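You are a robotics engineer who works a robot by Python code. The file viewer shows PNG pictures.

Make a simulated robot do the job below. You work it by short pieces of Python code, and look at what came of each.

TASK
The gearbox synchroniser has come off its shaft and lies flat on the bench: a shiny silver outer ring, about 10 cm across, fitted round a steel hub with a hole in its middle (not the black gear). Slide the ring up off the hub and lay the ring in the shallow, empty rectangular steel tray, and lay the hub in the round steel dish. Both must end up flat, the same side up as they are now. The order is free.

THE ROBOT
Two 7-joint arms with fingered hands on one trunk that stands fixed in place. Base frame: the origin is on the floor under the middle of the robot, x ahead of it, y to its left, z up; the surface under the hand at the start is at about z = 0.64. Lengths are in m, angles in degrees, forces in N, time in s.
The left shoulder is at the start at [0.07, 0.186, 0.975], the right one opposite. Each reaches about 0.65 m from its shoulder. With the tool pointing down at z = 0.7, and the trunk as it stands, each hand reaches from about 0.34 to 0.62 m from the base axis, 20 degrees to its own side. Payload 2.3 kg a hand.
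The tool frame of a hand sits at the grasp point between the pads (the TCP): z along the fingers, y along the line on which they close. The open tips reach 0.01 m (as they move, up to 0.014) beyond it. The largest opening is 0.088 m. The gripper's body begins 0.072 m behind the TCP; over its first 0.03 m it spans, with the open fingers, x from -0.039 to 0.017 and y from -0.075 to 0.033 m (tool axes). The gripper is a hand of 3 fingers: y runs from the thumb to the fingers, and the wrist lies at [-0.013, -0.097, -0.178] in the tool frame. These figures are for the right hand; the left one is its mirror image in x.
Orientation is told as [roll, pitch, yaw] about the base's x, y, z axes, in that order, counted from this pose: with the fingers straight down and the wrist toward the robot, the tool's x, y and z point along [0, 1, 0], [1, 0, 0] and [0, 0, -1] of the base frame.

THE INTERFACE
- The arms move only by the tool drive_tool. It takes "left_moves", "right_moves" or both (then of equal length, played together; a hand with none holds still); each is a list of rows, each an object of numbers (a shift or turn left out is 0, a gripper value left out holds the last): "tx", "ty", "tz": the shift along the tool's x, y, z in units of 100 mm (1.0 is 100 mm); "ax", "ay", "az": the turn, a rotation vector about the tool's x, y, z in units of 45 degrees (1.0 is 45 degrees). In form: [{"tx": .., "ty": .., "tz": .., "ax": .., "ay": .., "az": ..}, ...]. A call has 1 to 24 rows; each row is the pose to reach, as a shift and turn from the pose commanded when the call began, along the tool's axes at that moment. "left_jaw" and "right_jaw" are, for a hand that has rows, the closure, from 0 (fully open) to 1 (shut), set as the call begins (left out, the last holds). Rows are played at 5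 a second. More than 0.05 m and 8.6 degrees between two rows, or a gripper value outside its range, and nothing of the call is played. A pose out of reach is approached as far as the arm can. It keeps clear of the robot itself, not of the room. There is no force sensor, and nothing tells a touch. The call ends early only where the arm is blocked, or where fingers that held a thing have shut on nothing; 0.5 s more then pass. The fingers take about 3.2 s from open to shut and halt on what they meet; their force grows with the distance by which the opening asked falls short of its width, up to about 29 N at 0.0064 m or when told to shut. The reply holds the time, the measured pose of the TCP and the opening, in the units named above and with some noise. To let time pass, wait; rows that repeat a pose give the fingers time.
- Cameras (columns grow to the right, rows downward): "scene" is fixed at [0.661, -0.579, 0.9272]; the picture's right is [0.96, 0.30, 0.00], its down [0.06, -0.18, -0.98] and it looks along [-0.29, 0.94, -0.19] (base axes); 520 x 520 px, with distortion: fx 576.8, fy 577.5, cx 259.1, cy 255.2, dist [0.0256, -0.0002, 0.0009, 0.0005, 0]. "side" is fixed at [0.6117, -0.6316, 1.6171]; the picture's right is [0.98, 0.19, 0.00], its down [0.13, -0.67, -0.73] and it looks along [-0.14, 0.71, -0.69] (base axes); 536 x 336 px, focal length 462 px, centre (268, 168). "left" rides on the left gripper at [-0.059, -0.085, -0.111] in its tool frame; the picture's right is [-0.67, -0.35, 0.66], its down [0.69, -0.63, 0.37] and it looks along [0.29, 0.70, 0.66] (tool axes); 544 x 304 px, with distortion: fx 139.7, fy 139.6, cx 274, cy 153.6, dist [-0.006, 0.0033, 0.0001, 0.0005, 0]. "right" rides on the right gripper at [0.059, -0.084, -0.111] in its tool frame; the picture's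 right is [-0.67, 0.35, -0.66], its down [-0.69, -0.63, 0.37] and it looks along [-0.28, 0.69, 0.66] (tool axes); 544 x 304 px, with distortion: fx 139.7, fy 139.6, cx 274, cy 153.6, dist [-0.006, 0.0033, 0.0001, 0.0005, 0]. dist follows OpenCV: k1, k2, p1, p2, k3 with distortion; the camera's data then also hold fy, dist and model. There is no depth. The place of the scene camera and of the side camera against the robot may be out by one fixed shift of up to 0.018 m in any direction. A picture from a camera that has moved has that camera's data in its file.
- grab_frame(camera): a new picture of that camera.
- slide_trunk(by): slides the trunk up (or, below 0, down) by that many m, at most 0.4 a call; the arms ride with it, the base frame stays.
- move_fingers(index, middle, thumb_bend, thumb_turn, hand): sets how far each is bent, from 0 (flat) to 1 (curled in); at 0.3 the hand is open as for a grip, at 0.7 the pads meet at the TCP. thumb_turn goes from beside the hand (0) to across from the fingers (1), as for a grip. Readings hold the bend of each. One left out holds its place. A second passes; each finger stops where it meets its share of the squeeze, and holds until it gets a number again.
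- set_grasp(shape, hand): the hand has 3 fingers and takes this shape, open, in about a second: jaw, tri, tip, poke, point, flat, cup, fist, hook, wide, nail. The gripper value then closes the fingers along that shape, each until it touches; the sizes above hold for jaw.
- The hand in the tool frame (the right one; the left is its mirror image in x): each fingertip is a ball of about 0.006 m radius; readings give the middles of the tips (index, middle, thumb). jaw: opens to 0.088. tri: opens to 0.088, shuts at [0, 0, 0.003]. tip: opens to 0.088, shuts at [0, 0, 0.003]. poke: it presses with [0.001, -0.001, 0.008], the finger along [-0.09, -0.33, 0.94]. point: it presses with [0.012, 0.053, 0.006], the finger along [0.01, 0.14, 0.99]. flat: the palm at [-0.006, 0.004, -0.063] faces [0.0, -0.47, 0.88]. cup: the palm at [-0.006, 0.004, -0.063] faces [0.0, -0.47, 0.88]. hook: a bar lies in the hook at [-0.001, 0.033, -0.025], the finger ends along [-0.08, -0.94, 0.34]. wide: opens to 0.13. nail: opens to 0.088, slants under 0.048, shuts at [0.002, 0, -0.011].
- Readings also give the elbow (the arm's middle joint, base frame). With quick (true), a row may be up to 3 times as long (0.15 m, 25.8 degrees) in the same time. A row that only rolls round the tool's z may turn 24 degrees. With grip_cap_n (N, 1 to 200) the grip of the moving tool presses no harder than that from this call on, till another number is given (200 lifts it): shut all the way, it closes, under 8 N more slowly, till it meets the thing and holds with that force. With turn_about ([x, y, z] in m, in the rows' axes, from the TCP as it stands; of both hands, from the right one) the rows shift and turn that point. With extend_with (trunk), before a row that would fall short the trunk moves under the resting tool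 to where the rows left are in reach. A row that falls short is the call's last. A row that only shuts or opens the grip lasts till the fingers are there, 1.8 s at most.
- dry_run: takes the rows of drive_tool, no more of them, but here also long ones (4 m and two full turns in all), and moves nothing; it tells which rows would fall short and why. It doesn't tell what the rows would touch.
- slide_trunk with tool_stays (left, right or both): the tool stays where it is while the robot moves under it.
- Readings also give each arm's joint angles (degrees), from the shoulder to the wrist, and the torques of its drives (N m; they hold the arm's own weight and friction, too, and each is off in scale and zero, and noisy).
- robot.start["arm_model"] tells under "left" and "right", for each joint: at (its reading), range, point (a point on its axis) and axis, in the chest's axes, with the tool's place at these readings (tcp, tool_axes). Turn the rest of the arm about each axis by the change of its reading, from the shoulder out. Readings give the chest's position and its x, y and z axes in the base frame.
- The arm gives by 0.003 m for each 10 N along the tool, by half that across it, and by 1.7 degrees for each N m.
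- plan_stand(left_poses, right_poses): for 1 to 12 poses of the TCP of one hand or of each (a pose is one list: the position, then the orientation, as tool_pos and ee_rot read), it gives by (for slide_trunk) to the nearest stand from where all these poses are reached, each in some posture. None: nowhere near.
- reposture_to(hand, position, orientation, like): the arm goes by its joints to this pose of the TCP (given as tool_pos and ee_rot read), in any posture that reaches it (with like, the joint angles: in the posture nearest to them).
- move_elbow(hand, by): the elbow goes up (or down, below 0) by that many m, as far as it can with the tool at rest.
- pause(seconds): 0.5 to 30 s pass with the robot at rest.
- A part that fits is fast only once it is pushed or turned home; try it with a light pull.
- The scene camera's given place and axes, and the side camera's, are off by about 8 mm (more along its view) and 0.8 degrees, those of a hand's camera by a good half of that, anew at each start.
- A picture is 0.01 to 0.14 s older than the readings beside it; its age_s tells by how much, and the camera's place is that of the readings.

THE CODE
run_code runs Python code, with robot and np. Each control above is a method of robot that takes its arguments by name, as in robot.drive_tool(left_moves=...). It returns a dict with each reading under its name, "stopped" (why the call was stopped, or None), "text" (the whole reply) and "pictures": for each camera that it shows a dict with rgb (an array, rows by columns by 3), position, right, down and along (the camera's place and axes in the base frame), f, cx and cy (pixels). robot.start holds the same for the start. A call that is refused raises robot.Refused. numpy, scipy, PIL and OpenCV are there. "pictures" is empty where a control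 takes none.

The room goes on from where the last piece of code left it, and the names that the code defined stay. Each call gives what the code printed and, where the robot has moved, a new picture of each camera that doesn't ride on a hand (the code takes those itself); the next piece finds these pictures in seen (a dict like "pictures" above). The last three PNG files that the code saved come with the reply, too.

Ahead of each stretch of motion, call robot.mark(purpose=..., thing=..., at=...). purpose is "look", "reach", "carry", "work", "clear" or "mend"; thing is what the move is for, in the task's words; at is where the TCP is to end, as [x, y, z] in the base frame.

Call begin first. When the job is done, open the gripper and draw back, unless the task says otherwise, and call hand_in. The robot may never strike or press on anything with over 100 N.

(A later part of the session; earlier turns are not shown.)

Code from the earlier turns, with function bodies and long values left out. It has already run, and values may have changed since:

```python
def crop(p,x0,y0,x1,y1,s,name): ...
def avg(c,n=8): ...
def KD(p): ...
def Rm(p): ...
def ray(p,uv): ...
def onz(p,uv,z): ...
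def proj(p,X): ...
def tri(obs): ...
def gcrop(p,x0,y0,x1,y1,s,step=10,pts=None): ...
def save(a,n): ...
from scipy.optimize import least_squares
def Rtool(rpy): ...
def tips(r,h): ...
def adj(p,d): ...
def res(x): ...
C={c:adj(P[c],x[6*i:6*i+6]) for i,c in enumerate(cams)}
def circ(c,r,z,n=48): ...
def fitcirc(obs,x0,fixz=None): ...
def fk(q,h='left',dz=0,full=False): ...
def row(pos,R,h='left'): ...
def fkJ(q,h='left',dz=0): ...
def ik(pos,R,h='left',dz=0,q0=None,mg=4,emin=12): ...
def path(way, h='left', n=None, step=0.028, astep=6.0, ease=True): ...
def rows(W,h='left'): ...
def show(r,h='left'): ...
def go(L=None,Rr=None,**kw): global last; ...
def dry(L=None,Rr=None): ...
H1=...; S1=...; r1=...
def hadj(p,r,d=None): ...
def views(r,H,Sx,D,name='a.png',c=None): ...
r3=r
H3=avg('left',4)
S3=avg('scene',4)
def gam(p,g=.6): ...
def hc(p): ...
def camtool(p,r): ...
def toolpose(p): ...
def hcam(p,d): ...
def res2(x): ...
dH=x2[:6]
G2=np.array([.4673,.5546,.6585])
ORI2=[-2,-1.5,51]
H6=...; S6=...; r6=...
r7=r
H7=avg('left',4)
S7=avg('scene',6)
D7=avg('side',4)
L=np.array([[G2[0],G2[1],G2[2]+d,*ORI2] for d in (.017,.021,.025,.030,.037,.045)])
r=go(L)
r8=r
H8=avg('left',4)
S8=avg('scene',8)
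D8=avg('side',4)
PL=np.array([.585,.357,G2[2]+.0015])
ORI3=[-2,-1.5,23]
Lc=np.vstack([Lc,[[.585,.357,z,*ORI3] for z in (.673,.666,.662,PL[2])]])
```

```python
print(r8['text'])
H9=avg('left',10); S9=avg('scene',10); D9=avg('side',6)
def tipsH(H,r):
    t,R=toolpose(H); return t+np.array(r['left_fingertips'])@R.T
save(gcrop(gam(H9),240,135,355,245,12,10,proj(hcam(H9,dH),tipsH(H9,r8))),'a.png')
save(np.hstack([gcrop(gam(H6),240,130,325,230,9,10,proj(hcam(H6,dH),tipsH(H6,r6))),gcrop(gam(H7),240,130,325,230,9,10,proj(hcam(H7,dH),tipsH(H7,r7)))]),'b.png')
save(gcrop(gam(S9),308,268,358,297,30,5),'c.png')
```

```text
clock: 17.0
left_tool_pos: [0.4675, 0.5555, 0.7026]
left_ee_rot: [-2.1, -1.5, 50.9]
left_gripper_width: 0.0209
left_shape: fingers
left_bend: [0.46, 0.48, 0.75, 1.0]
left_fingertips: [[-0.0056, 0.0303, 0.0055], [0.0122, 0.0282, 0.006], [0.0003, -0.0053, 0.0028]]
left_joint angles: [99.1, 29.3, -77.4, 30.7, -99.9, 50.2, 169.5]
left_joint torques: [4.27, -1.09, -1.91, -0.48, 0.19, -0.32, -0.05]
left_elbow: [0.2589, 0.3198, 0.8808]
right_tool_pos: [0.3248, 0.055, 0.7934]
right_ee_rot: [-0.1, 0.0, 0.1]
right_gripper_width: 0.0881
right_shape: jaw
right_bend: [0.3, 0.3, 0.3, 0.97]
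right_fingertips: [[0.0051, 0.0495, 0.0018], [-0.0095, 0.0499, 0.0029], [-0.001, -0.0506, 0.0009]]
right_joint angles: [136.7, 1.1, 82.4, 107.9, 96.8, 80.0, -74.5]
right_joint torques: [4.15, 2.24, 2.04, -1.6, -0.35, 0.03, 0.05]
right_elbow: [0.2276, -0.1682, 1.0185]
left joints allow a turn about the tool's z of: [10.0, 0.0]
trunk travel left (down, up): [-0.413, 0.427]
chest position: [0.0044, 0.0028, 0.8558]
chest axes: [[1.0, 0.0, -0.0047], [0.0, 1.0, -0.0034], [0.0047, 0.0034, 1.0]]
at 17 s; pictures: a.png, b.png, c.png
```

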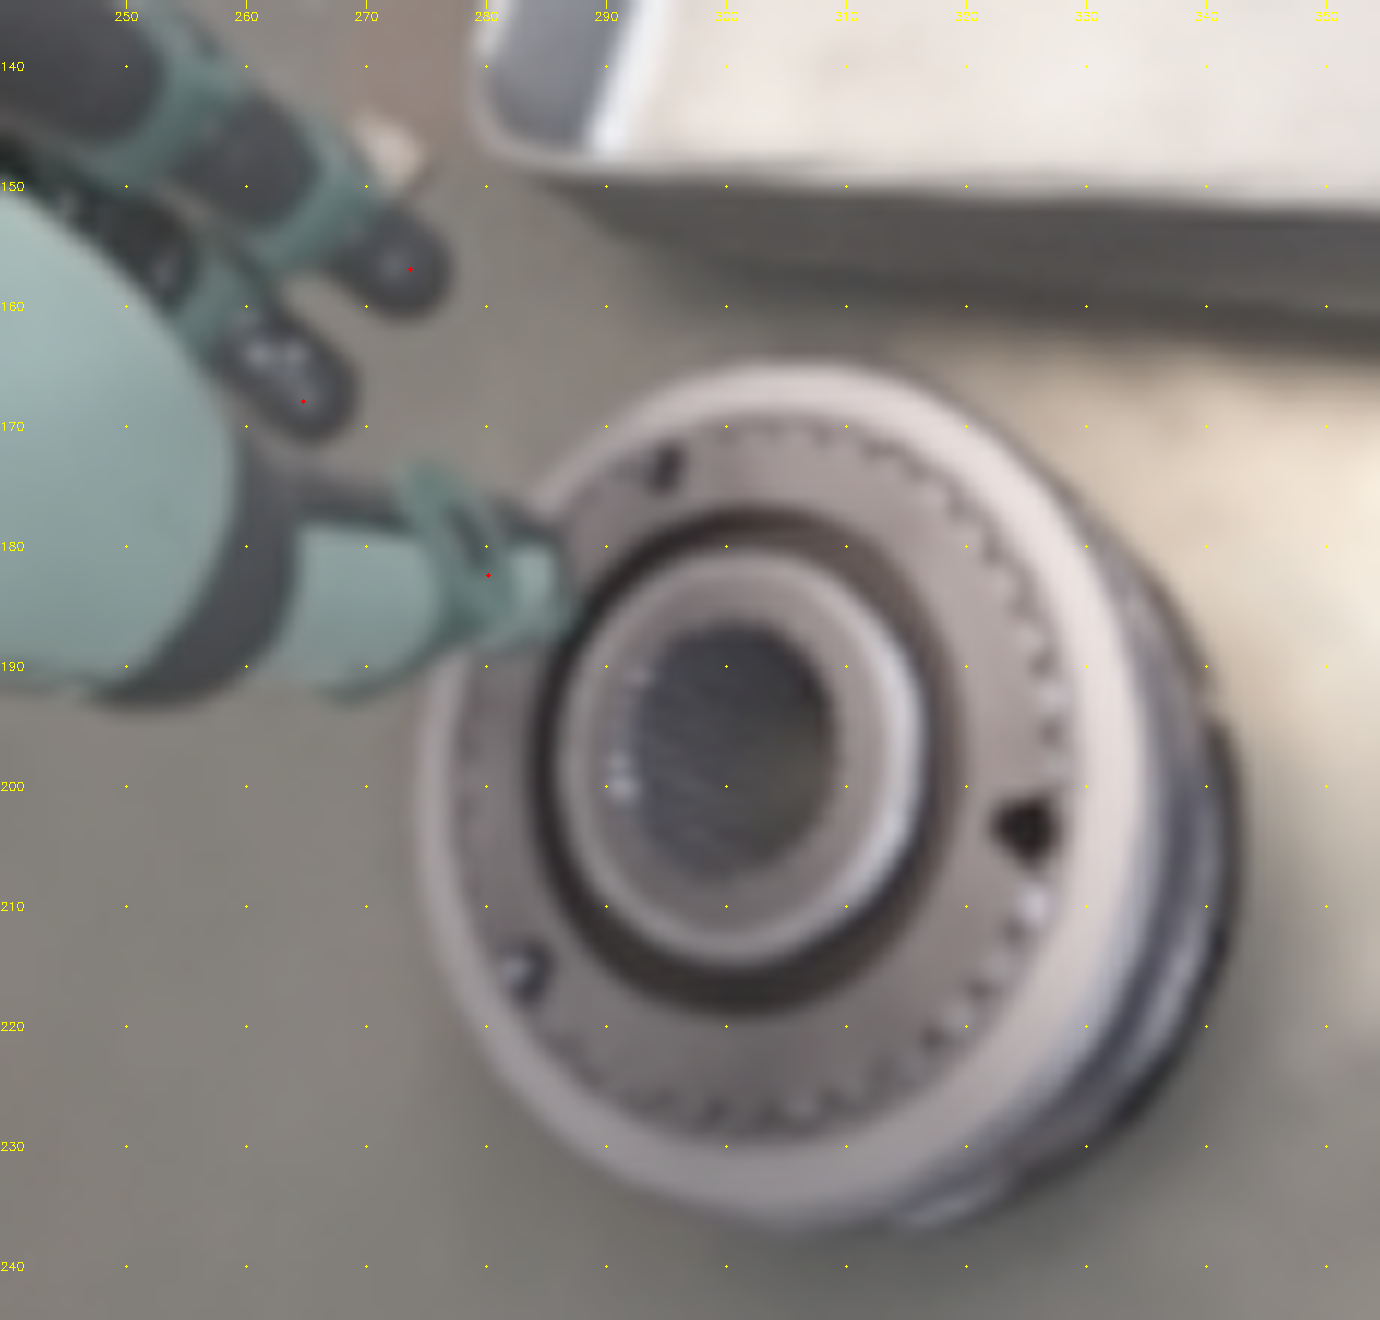

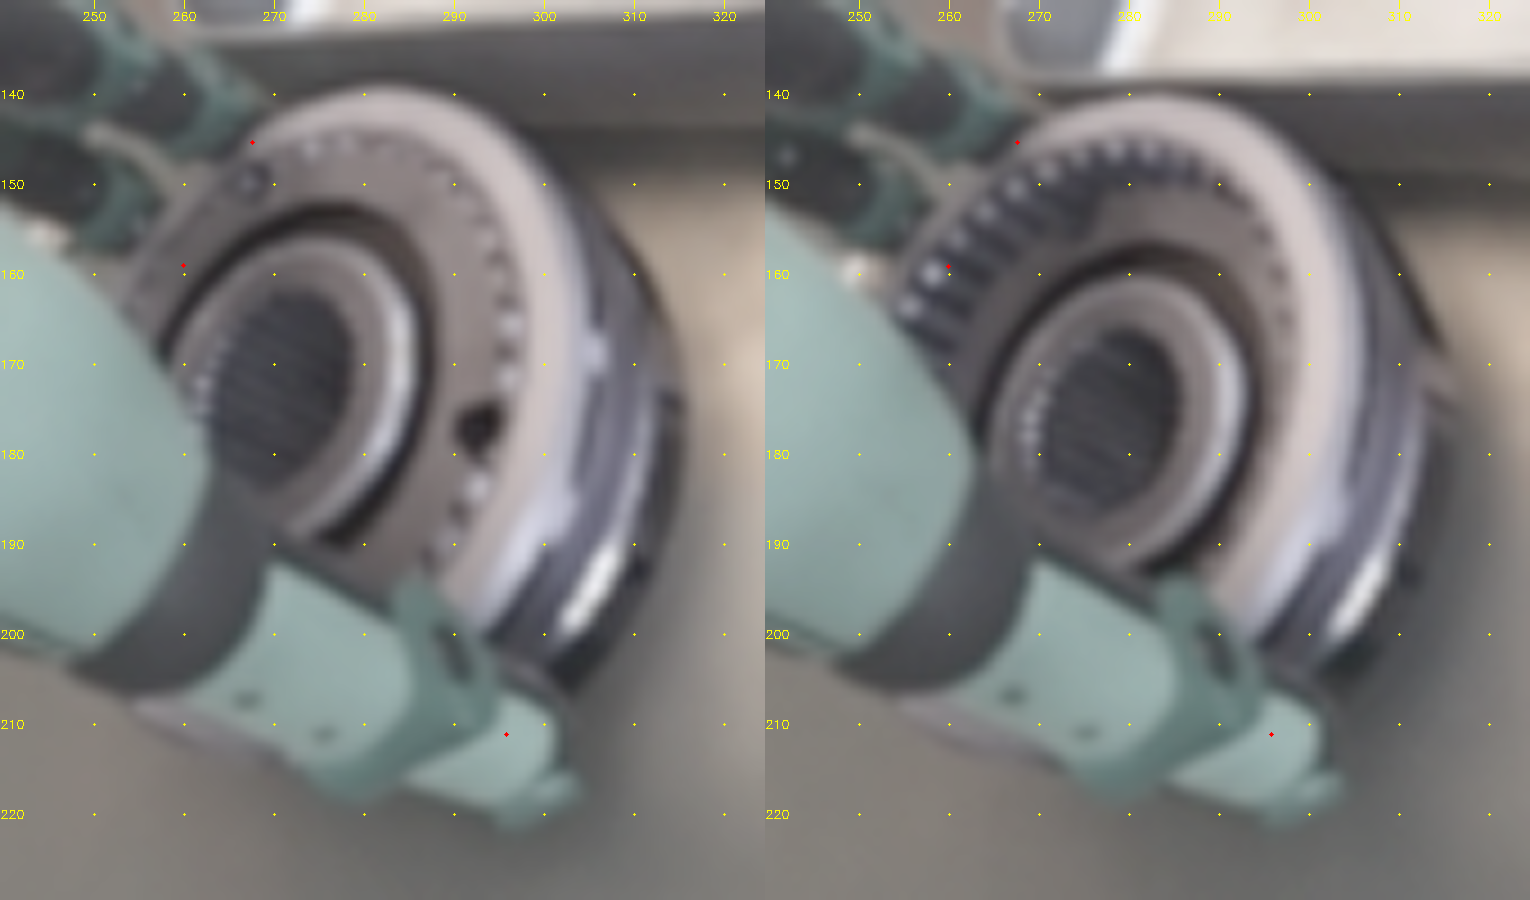

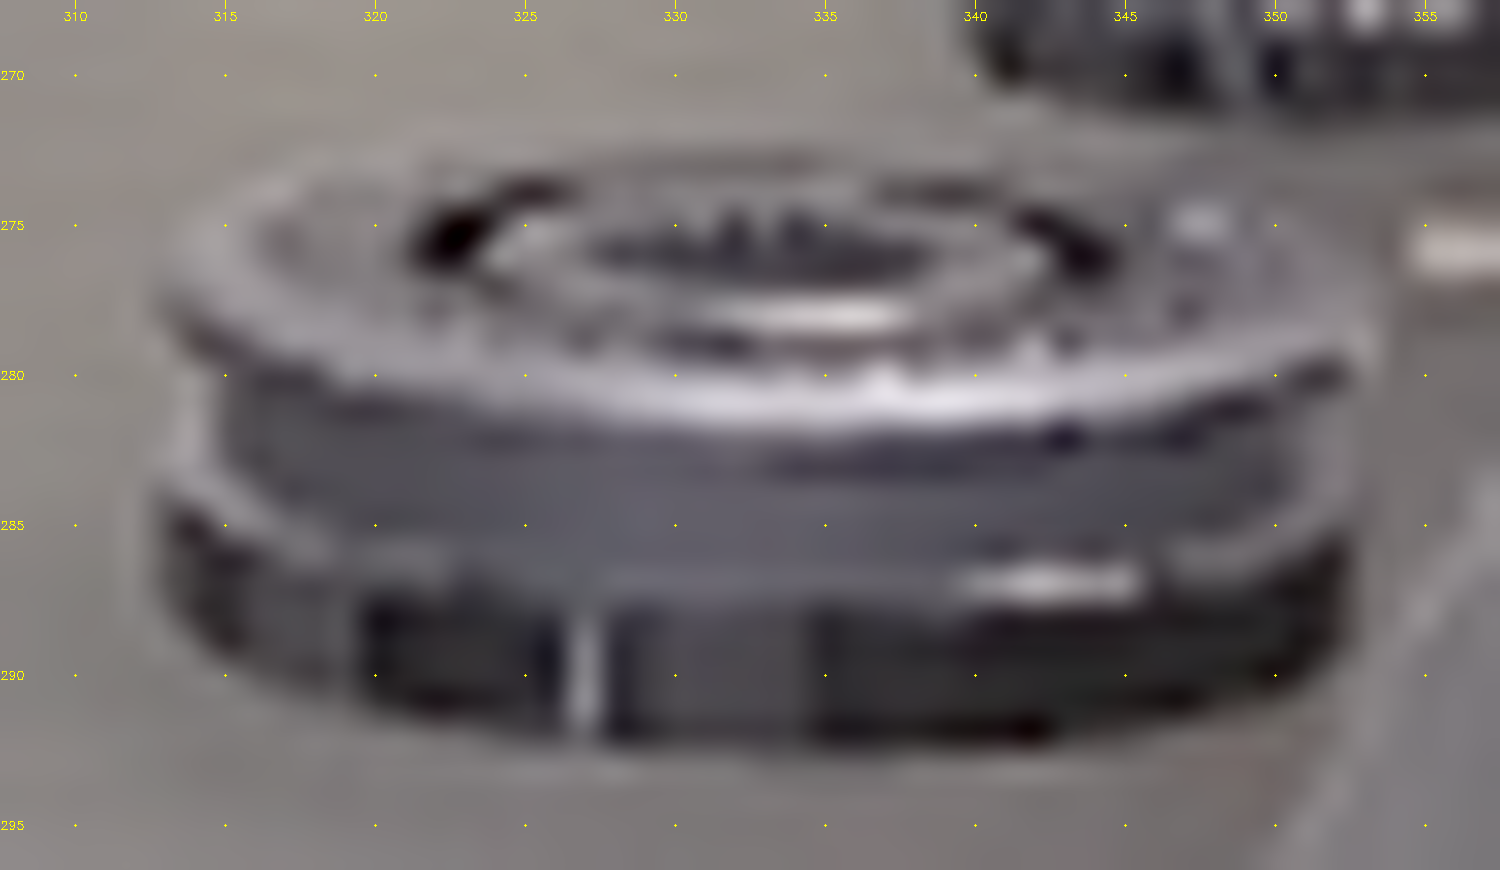

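```python
def fit_feat(H,uvs,z=None):
    cam=hcam(H,dH)
    def f(x):
        c=np.r_[x[:2],x[2] if z is None else z]
        X=[c]+[c+.0306*np.array([np.cos(x[3]+k*2*np.pi/3),np.sin(x[3]+k*2*np.pi/3),0]) for k in range(len(uvs)-1)]
        return (proj(cam,np.array(X))-uvs).ravel()
    s=least_squares(f,[.47,.56,.664,-1.57],x_scale=.01); return s.x,np.round(s.fun,1)
for z in (None,.664): print(fit_feat(H9,[(299.7,196.5),(325,203.3),(295,173.5),(283.3,215.7)],z))
print(tri([(C['scene'],(333,276.1)),(C['side'],(291.5,129.9))]))
for H,r_,uvs in [(H3,r3,[(270.7,173.5),(294.7,180.5),(269.9,150.0)]),(H6,r6,[(269.6,171.7),(292.7,177.2),(267.8,149.4)])]:
    c,e=fit_feat(H,uvs,.664); t,R=toolpose(H); T=tipsH(H,r_)
    print(c,e,'in tool',R.T@(np.r_[c[:2],.655]-t),'tip radii',np.linalg.norm(T[:,:2]-c[:2],axis=1),'below top',.664-T[:,2])
```

```text
(array([ 0.4586,  0.5493,  0.663 , -1.5226]), array([-0. , -0. ,  0. ,  0.1, -0.2, -0.1,  0.2, -0.1]))
(array([ 0.4586,  0.5487,  0.6658, -1.5226]), array([-0. , -0. ,  0.2,  0.2, -0.2, -0.2,  0. ,  0. ]))
(array([0.458 , 0.5477, 0.6631]), [array([ 0.2, -0. ]), array([-0.1, -0. ])])
[ 0.4708  0.5625  0.6642 -1.5724] [ 0.1  0.5 -0.3 -0.3  0.3 -0.1] in tool [0.0008 0.0025 0.0016] tip radii [0.0441 0.0407 0.0517] below top [0.0081 0.0092 0.0119]
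[ 0.4705  0.5642  0.664  -1.5568] [-0.1  0.5 -0.2 -0.3  0.3 -0.1] in tool [0.0029 0.0081 0.0044] tip radii [0.0423 0.039  0.0459] below top [0.0049 0.0093 0.0096]
at 17 s; pictures: none, as the robot has not moved
```

```python
RC=np.array([.4586,.5487])
robot.mark(purpose='mend',thing='outer ring: grip anew in its groove',at=[.4507,.5288,.659])
r=robot.move_fingers(index=.1,middle=.13,thumb_bend=.4,hand='left'); show(r); print(r['left_fingertips']); r10=r
H10=avg('left',6); S10=avg('scene',8); D10=avg('side',6)
views(r10,H10,S10,D10,c=[.47,.56,.69])
save(np.hstack([gcrop(gam(S10),315,215,380,275,13,5,proj(C['scene'],tips(r,'left'))),gcrop(gam(D10),280,92,319,131,20,5,proj(C['side'],tips(r,'left')))]),'b.png')
```

```text
stopped: None t 18.2
  tool_pos [0.4675, 0.5556, 0.7025]
  ee_rot [-2.1, -1.5, 50.9]
  gripper_width 0.0942
  bend [0.12, 0.13, 0.36, 1.0]
  joint angles [99.0, 29.3, -77.4, 30.7, -99.9, 50.2, 169.4]
  joint torques [4.52, -1.12, -2.02, -0.64, 0.14, -0.3, -0.02]
  tips [[0.5169, 0.604, 0.7136], [0.5071, 0.6191, 0.7076], [0.4404, 0.5276, 0.6993]] chest [0.0044, 0.0028, 0.8558]
[[-0.0081, 0.069, -0.009], [0.0092, 0.0744, -0.0035], [0.0034, -0.0389, 0.0021]]
at 18 s; pictures: scene, side, a.png, b.png
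```

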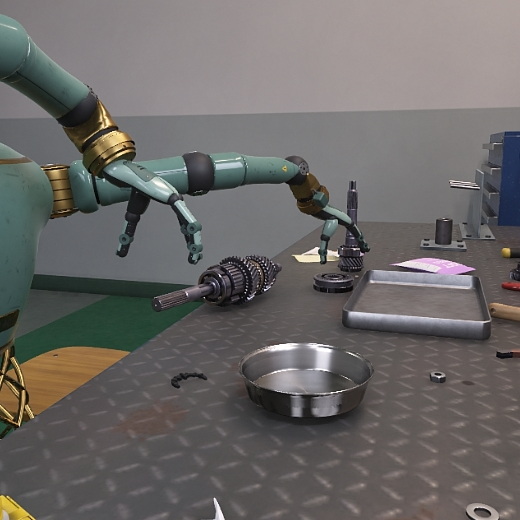

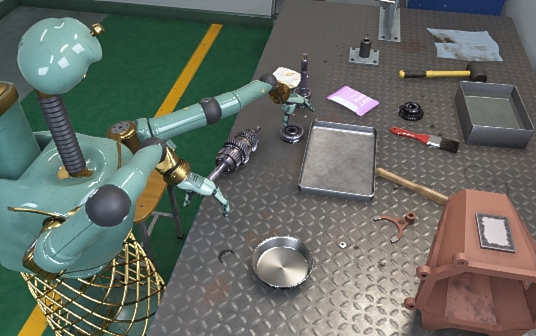

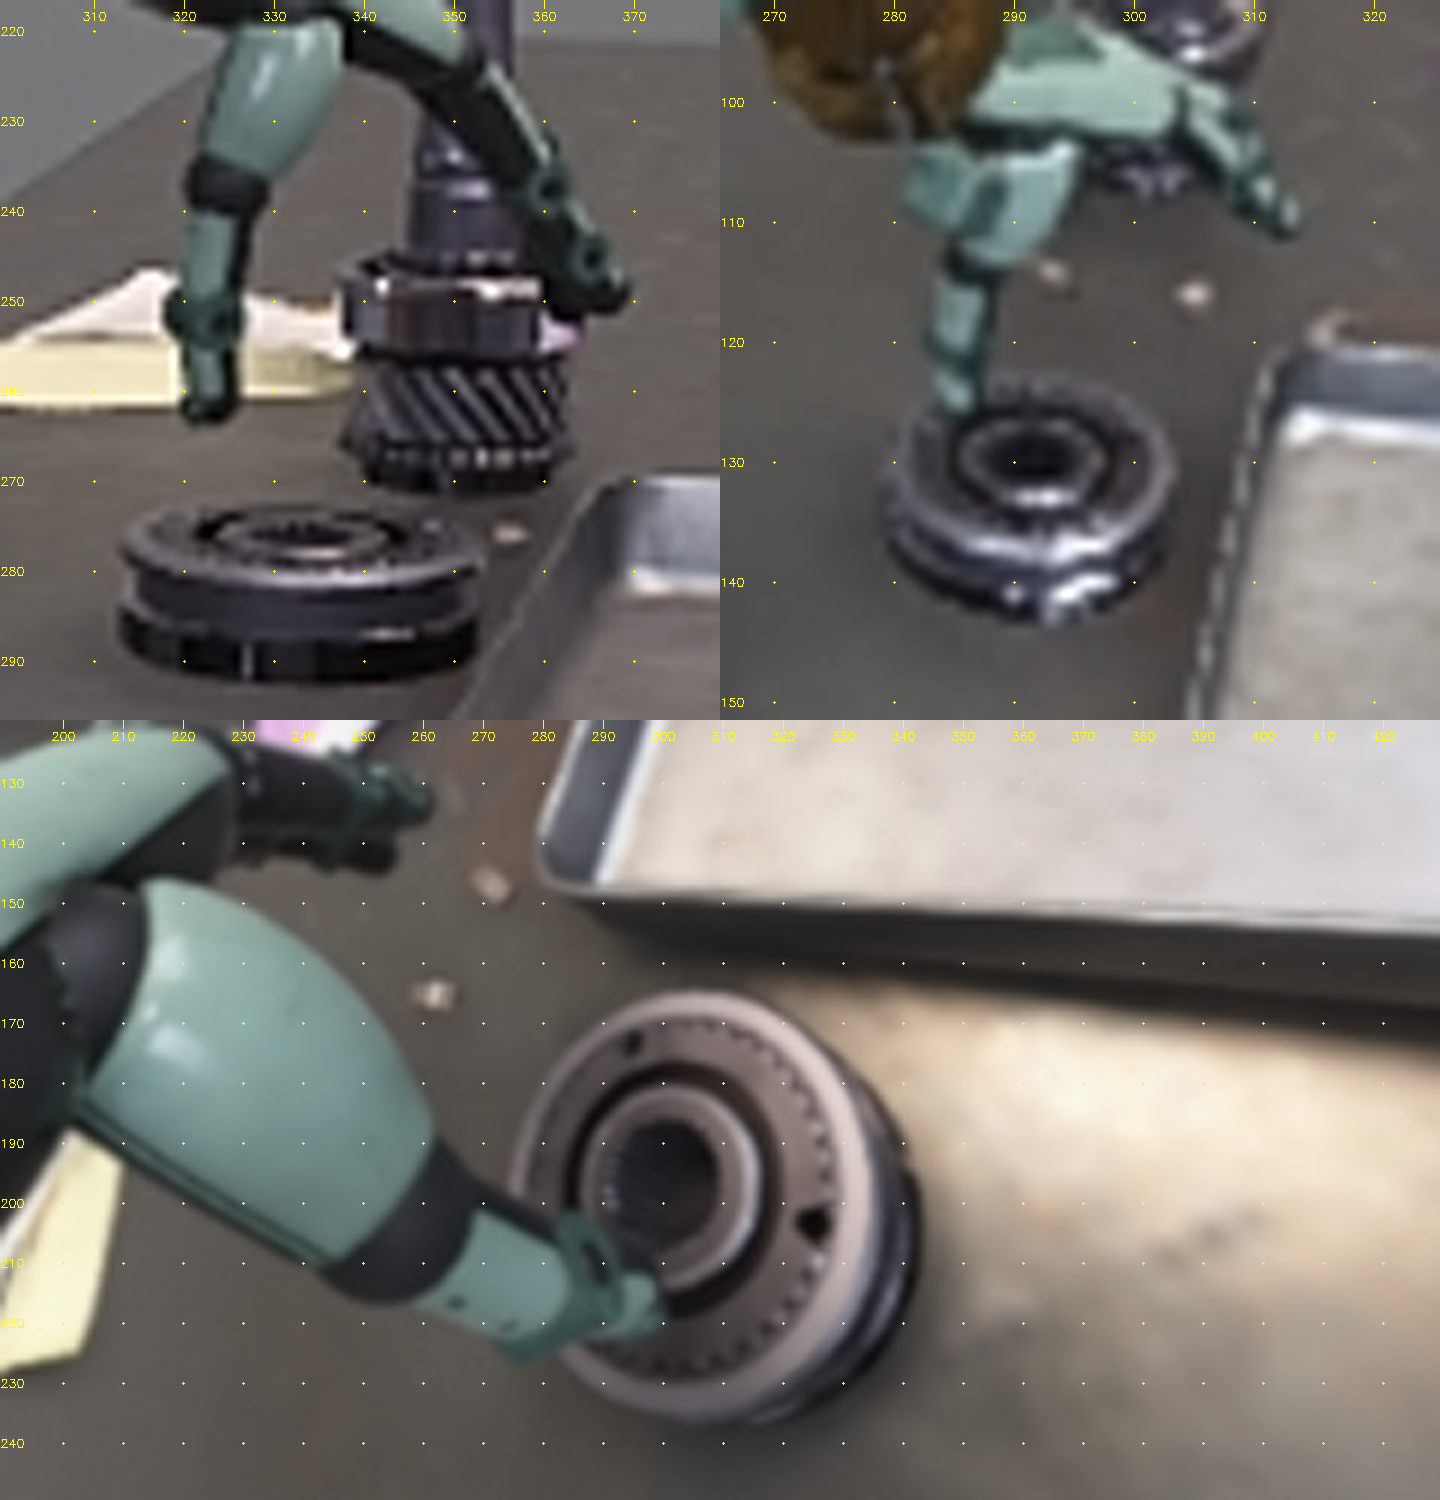

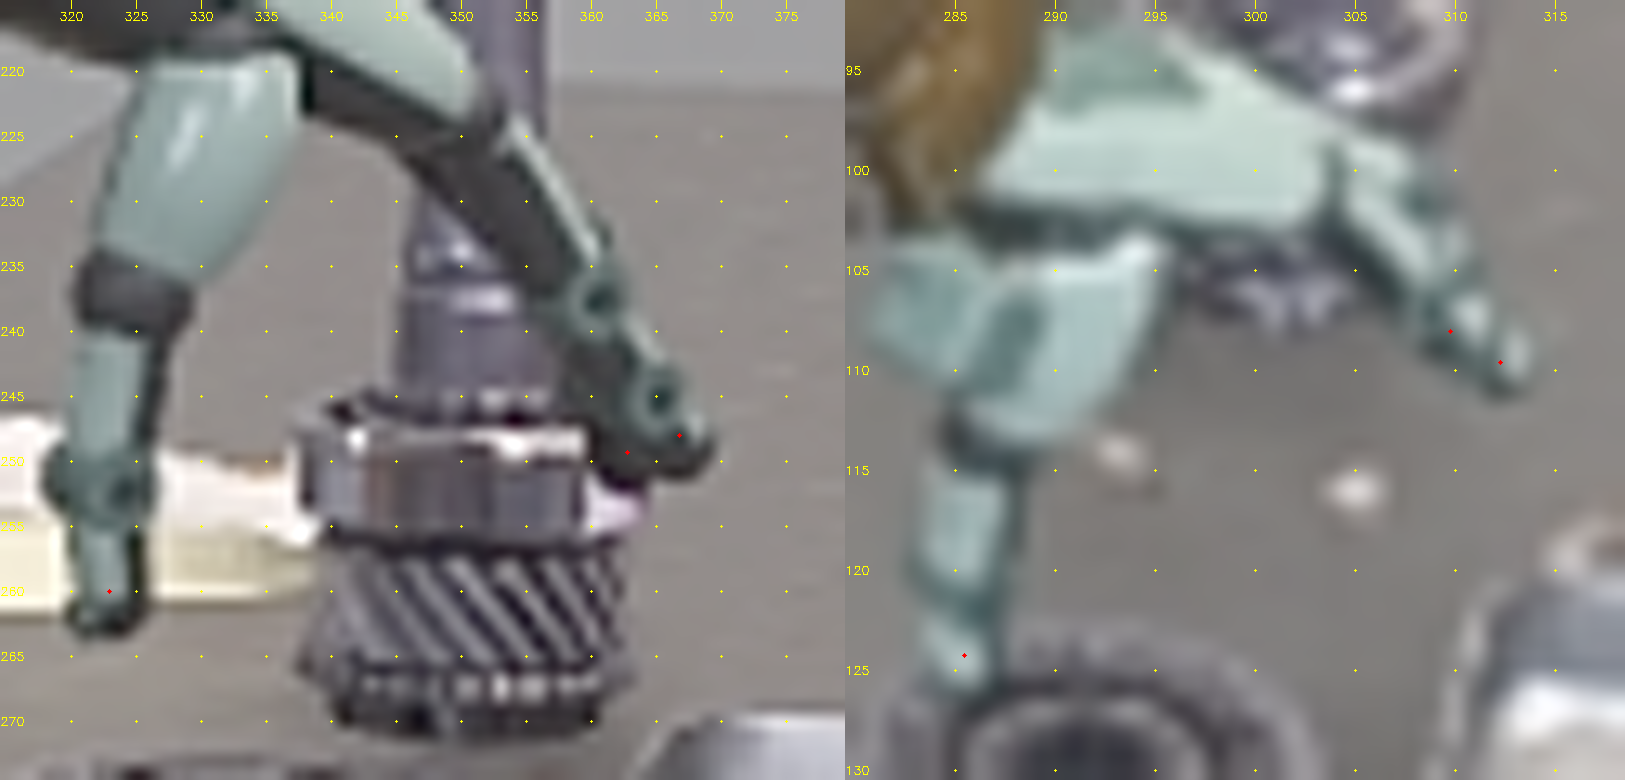

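```python
OFF=np.array([.0007,.0014])
for yaw in (56,54,52,50):
    ORI4=[-1,-.5,yaw]; R=Rtool(ORI4)
    G3=np.r_[RC-(R@[.0062,.014,0])[:2]-OFF,.658]
    L=np.array([[*(G3[:2]*.6+G2[:2]*.4),.699,-1.4,-.9,yaw*.6+51*.4],[*G3[:2],.688,*ORI4]]+[[*G3[:2],z,*ORI4] for z in (.674,.664,G3[2])])
    if dry(np.vstack([L,[[*G3[:2],.705,*ORI4]]])): break
else: raise SystemExit
print(G3,ORI4)
robot.mark(purpose='mend',thing='outer ring: grip anew in its groove',at=G3.tolist())
r=go(L); r11=r; print(r['left_fingertips'])
H11=avg('left',4); S11=avg('scene',6); D11=avg('side',4)
views(r11,H11,S11,D11)
print(toolpose(H11)[0])
```

```text
every row is in reach
left fingertips at the last pose, as now bent (base frame): [[0.499, 0.584, 0.715], [0.488, 0.597, 0.71], [0.43, 0.5, 0.703]]
[0.4552 0.5322 0.658 ] [-1, -0.5, 56]
stopped: None t 20.1
  tool_pos [0.4526, 0.5301, 0.6584]
  ee_rot [-0.9, -0.7, 55.9]
  gripper_width 0.0981
  bend [0.11, 0.13, 0.33, 1.0]
  joint angles [95.8, 15.4, -74.8, 55.2, -91.9, 43.2, 161.4]
  joint torques [4.88, -0.51, -3.16, -0.77, 0.19, -0.24, -0.01]
  tips [[0.4985, 0.583, 0.6687], [0.4866, 0.5969, 0.6627], [0.4257, 0.4978, 0.6557]] chest [0.005, 0.0022, 0.8547]
[[-0.0085, 0.0696, -0.0093], [0.0092, 0.0744, -0.0035], [0.0042, -0.0418, 0.0021]]
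[0.453  0.5311 0.6579]
at 20 s; pictures: scene, side, a.png
```

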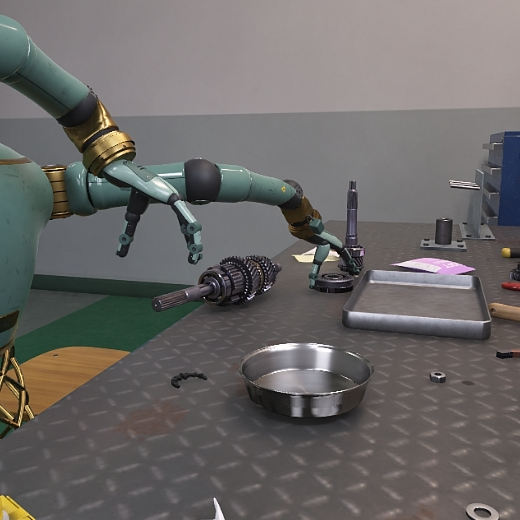

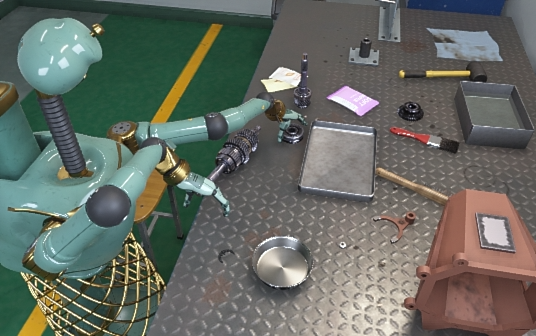

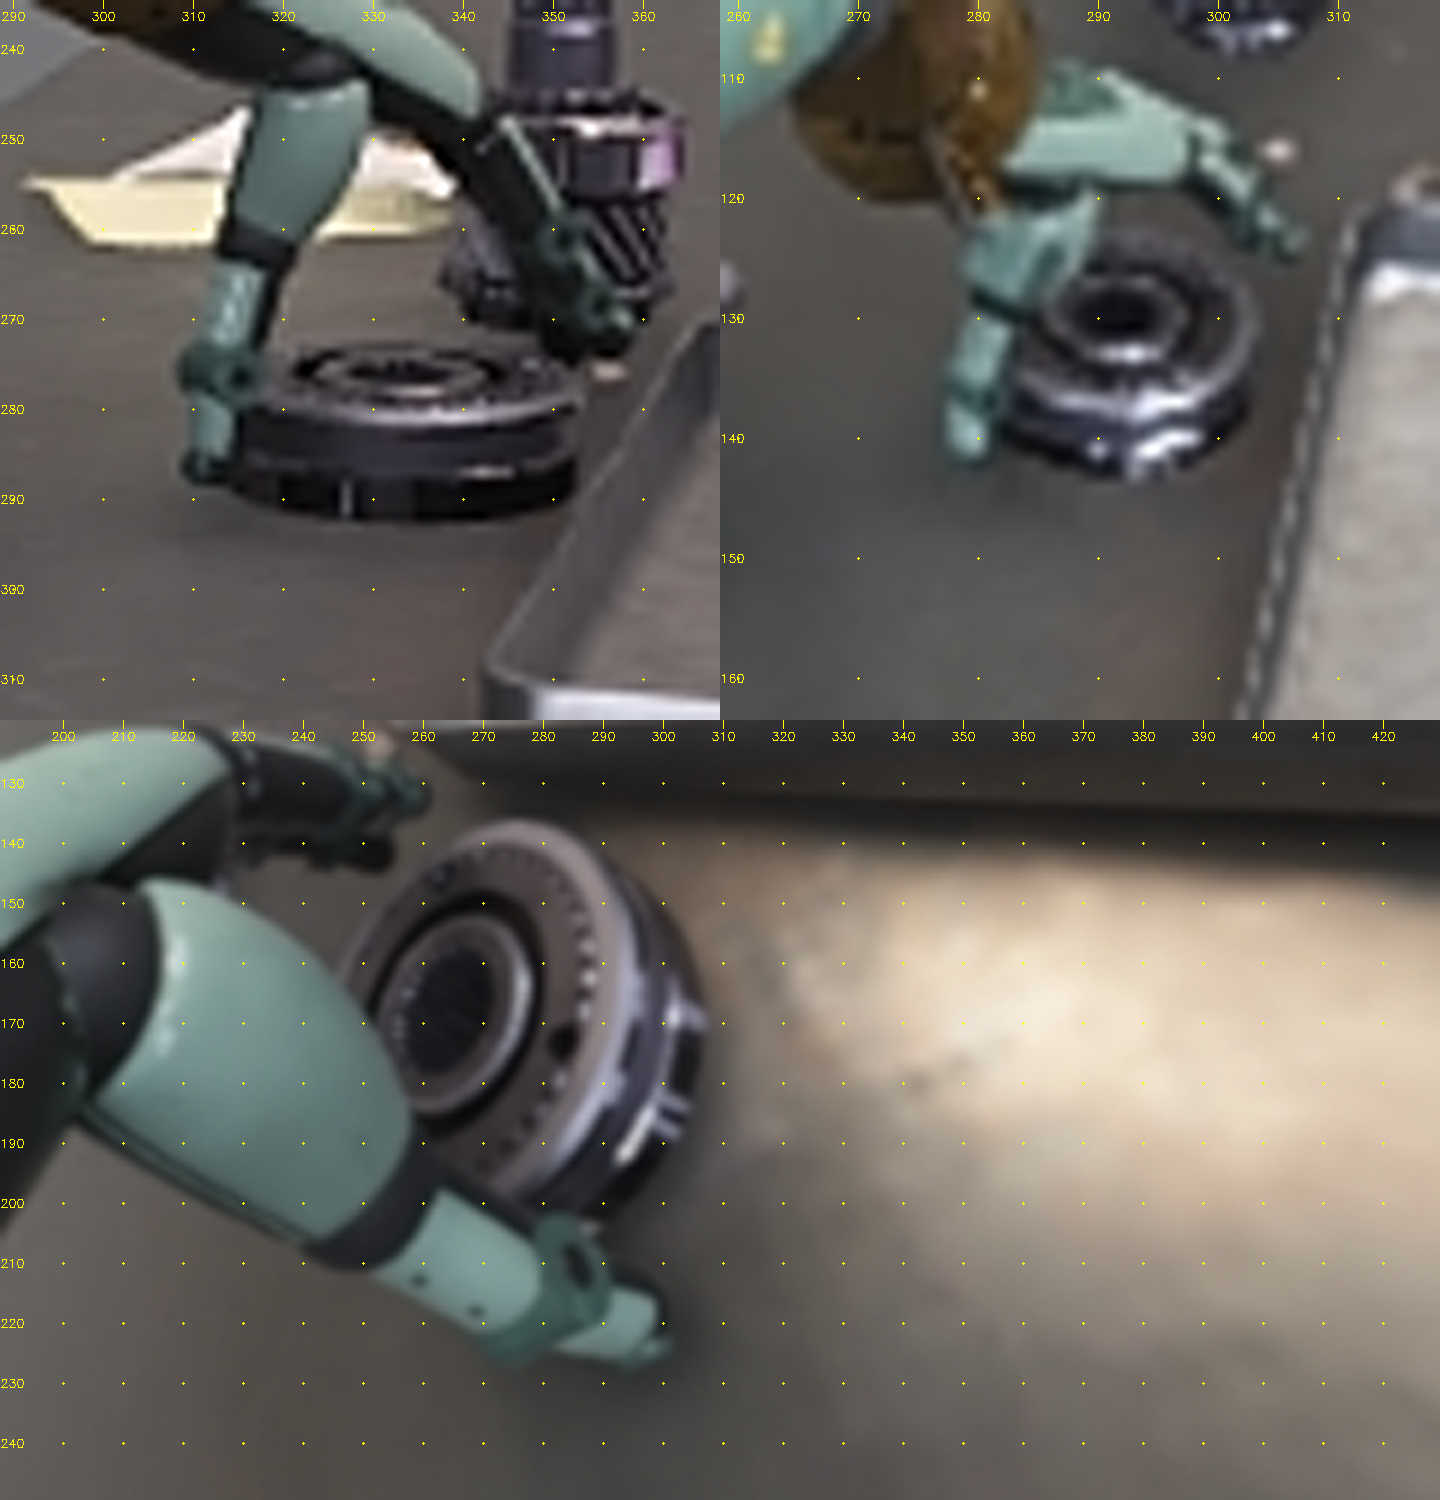

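```python
c,e=fit_feat(H11,[(263.3,167.7),(283.5,173.3),(262.7,146.0)],.664); t,R=toolpose(H11)
print(c,e,R.T@(np.r_[c[:2],.655]-t))
print(fit_feat(H11,[(263.3,167.7),(283.5,173.3),(262.7,146.0)]))
pts=np.vstack([circ(c,.0405,.641),circ(c,.0405,.662),circ(c,.033,.664),tipsH(H11,r11)])
save(gcrop(gam(H11),235,125,320,230,11,10,proj(hcam(H11,dH),pts)),'a.png')
```

```text
[ 0.4572  0.55    0.664  -1.5083] [-0.1  0.4 -0.  -0.2  0.2 -0.2] [0.0071 0.0179 0.003 ]
(array([ 0.4573,  0.5502,  0.6638, -1.5086]), array([-0.1,  0.3, -0.1, -0.2,  0.2, -0.1]))
at 20 s; pictures: a.png
```

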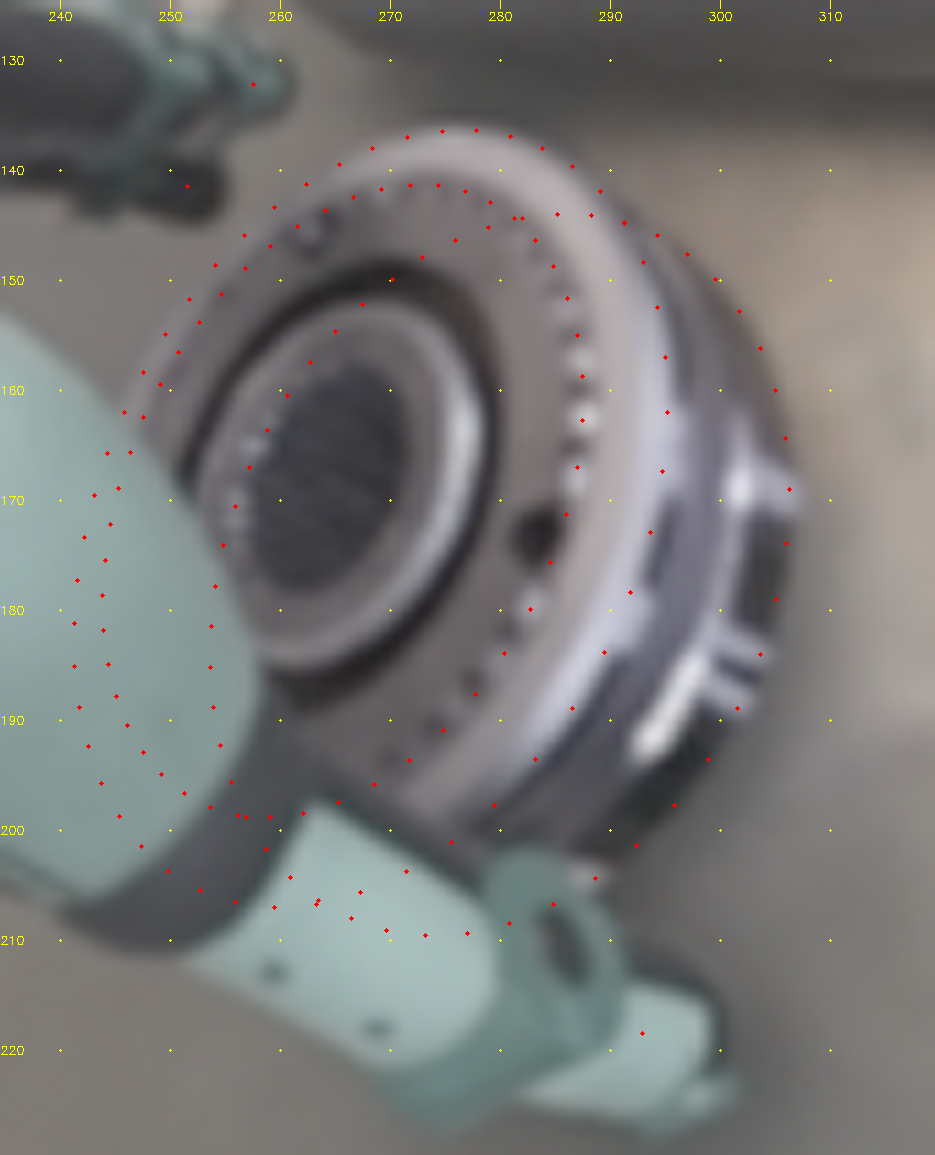

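```python
G3[:2]+=(Rtool(ORI4)@[.0003,.003,0])[:2]
r=go(np.array([[*G3,*ORI4]]))
r=robot.move_fingers(middle=.44,thumb_bend=.66,hand='left'); show(r); print(r['left_fingertips']); r12=r
H12=avg('left',6); S12=avg('scene',8); D12=avg('side',4)
views(r12,H12,S12,D12)
save(np.hstack([gcrop(gam(S12),303,250,363,300,16,5,proj(C['scene'],tips(r,'left'))),gcrop(gam(H12),230,125,315,225,8,10,proj(hcam(H12,dH),tipsH(H12,r12)))]),'b.png')
```

```text
stopped: None t 20.8
  tool_pos [0.4564, 0.532, 0.6595]
  ee_rot [-0.9, -0.4, 55.9]
  gripper_width 0.0984
  bend [0.11, 0.13, 0.33, 1.0]
  joint angles [95.3, 16.6, -75.3, 52.7, -92.7, 43.9, 163.3]
  joint torques [4.43, -0.34, -3.4, -0.71, 0.11, -0.25, 0.01]
  tips [[0.5023, 0.5849, 0.6694], [0.4904, 0.5988, 0.6634], [0.4295, 0.4997, 0.657]] chest [0.005, 0.0023, 0.8547]
stopped: None t 22.0
  tool_pos [0.4551, 0.5324, 0.6593]
  ee_rot [-0.8, -0.8, 56.0]
  gripper_width 0.0958
  bend [0.1, 0.3, 0.34, 1.0]
  joint angles [95.4, 16.5, -75.3, 53.0, -92.5, 43.5, 163.0]
  joint torques [3.89, -1.03, -2.27, 0.13, -0.04, 0.06, -0.06]
  tips [[0.5013, 0.5862, 0.6702], [0.4742, 0.5791, 0.6531], [0.424, 0.5097, 0.6566]] chest [0.0052, 0.0023, 0.8547]
[[-0.0083, 0.0706, -0.0098], [0.0104, 0.0493, 0.0067], [0.0131, -0.0362, 0.002]]
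at 22 s; pictures: scene, side, a.png, b.png
```

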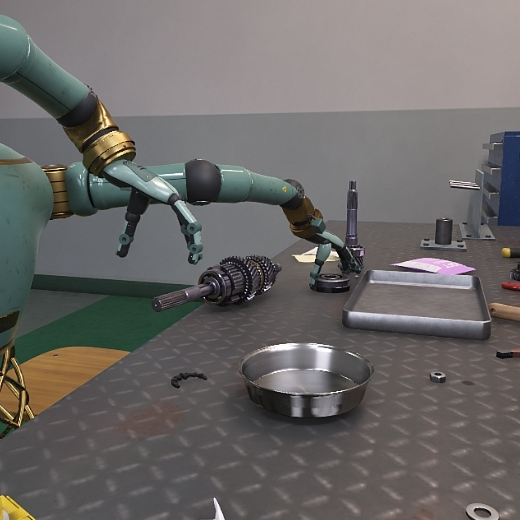

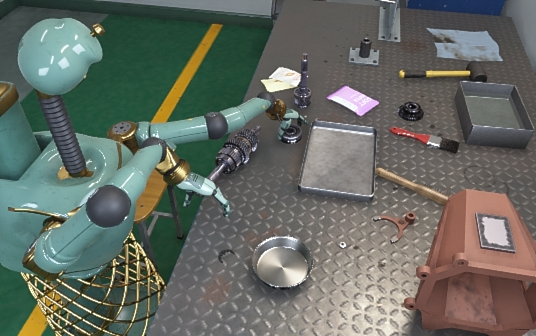

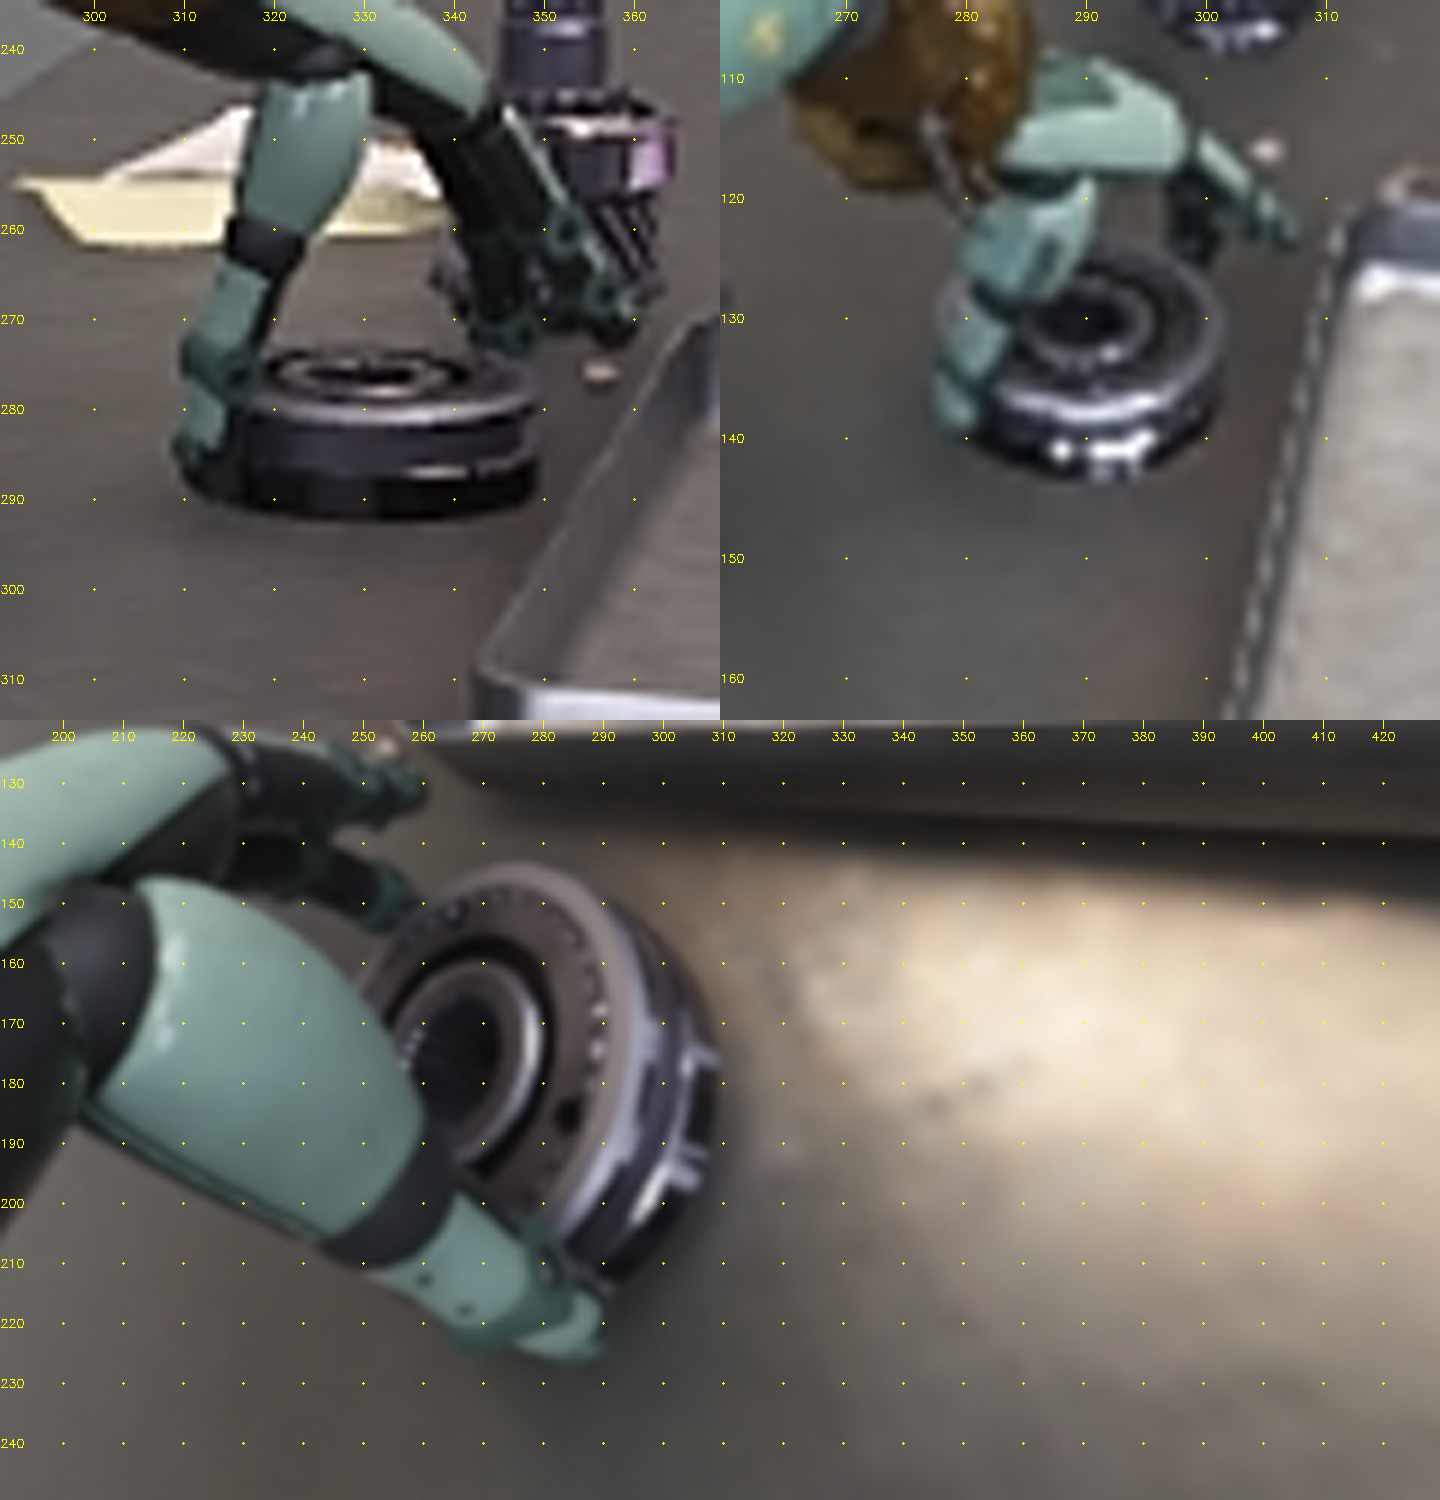

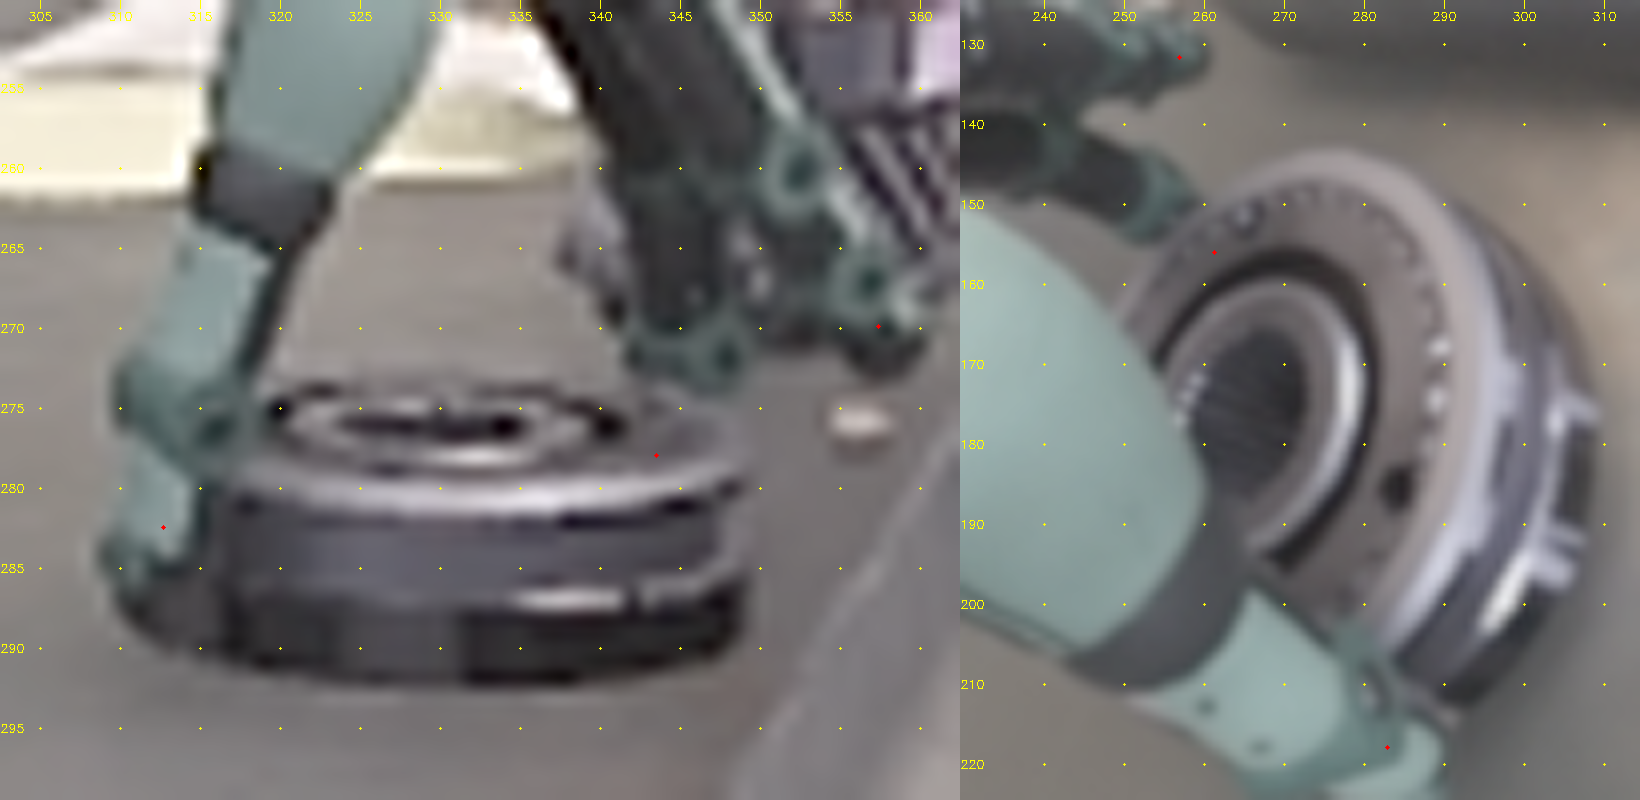

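```python
def link(H,Sx,r_,k,dipS,tipS,dipH):
    t,R=toolpose(H); T=tipsH(H,r_)[k]; cam=hcam(H,dH)
    sc=proj(C['scene'],T)[0]+np.array(dipS)-tipS
    X,e=tri([(C['scene'],sc),(cam,dipH)]); v=R.T@(T-X)
    print(v,np.linalg.norm(v),'lean y',np.degrees(np.arctan2(v[1],v[2])),'lean x',np.degrees(np.arctan2(v[0],v[2])),e)
link(H12,S12,r12,2,(313.7,275.4),(312.6,283.4),(275,215.5))
link(H6,S6,r6,2,(325.3,274.5),(324.3,283),(284.5,207.5))
link(H11,S11,r11,2,(312.7,276),(312,285.3),(280.5,215))
link(H1,S1,r1,2,(324.5,255.5),(322.2,264.6),(286.5,216))
link(H12,S12,r12,1,(345.6,271.7),proj(C['scene'],tipsH(H12,r12)[1])[0]+[0,.8],(254,149))
save(np.hstack([gcrop(gam(H,.7),255,185,315,240,9,10,proj(hcam(H,dH),tipsH(H,r_))) for H,r_ in [(H6,r6),(H11,r11),(H12,r12)]]),'a.png')
```

```text
[0.0051 0.0019 0.0173] 0.01819268744579345 lean y 6.381917222824121 lean x 16.460308681499946 [array([-0.1, -0. ]), array([ 0. , -0.2])]
[ 0.0017 -0.001   0.0174] 0.017513521760705104 lean y -3.2685757632015933 lean x 5.626943355322671 [array([-0.3,  0. ]), array([ 0.1, -0.8])]
[ 0.0019 -0.0004  0.0189] 0.01899173003335345 lean y -1.0669674432615104 lean x 5.8142096363514035 [array([ 0., -0.]), array([-0.1,  0.2])]
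[ 0.0015 -0.0056  0.0176] 0.018562258933759936 lean y -17.622503191274642 lean x 4.871052535183616 [array([-0.1, -0. ]), array([ 0. , -0.1])]
[ 0.003  -0.003   0.0145] 0.015133064526719649 lean y -11.55235920671035 lean x 11.632552035246515 [array([-0.,  0.]), array([-0. , -0.1])]
at 22 s; pictures: a.png
```

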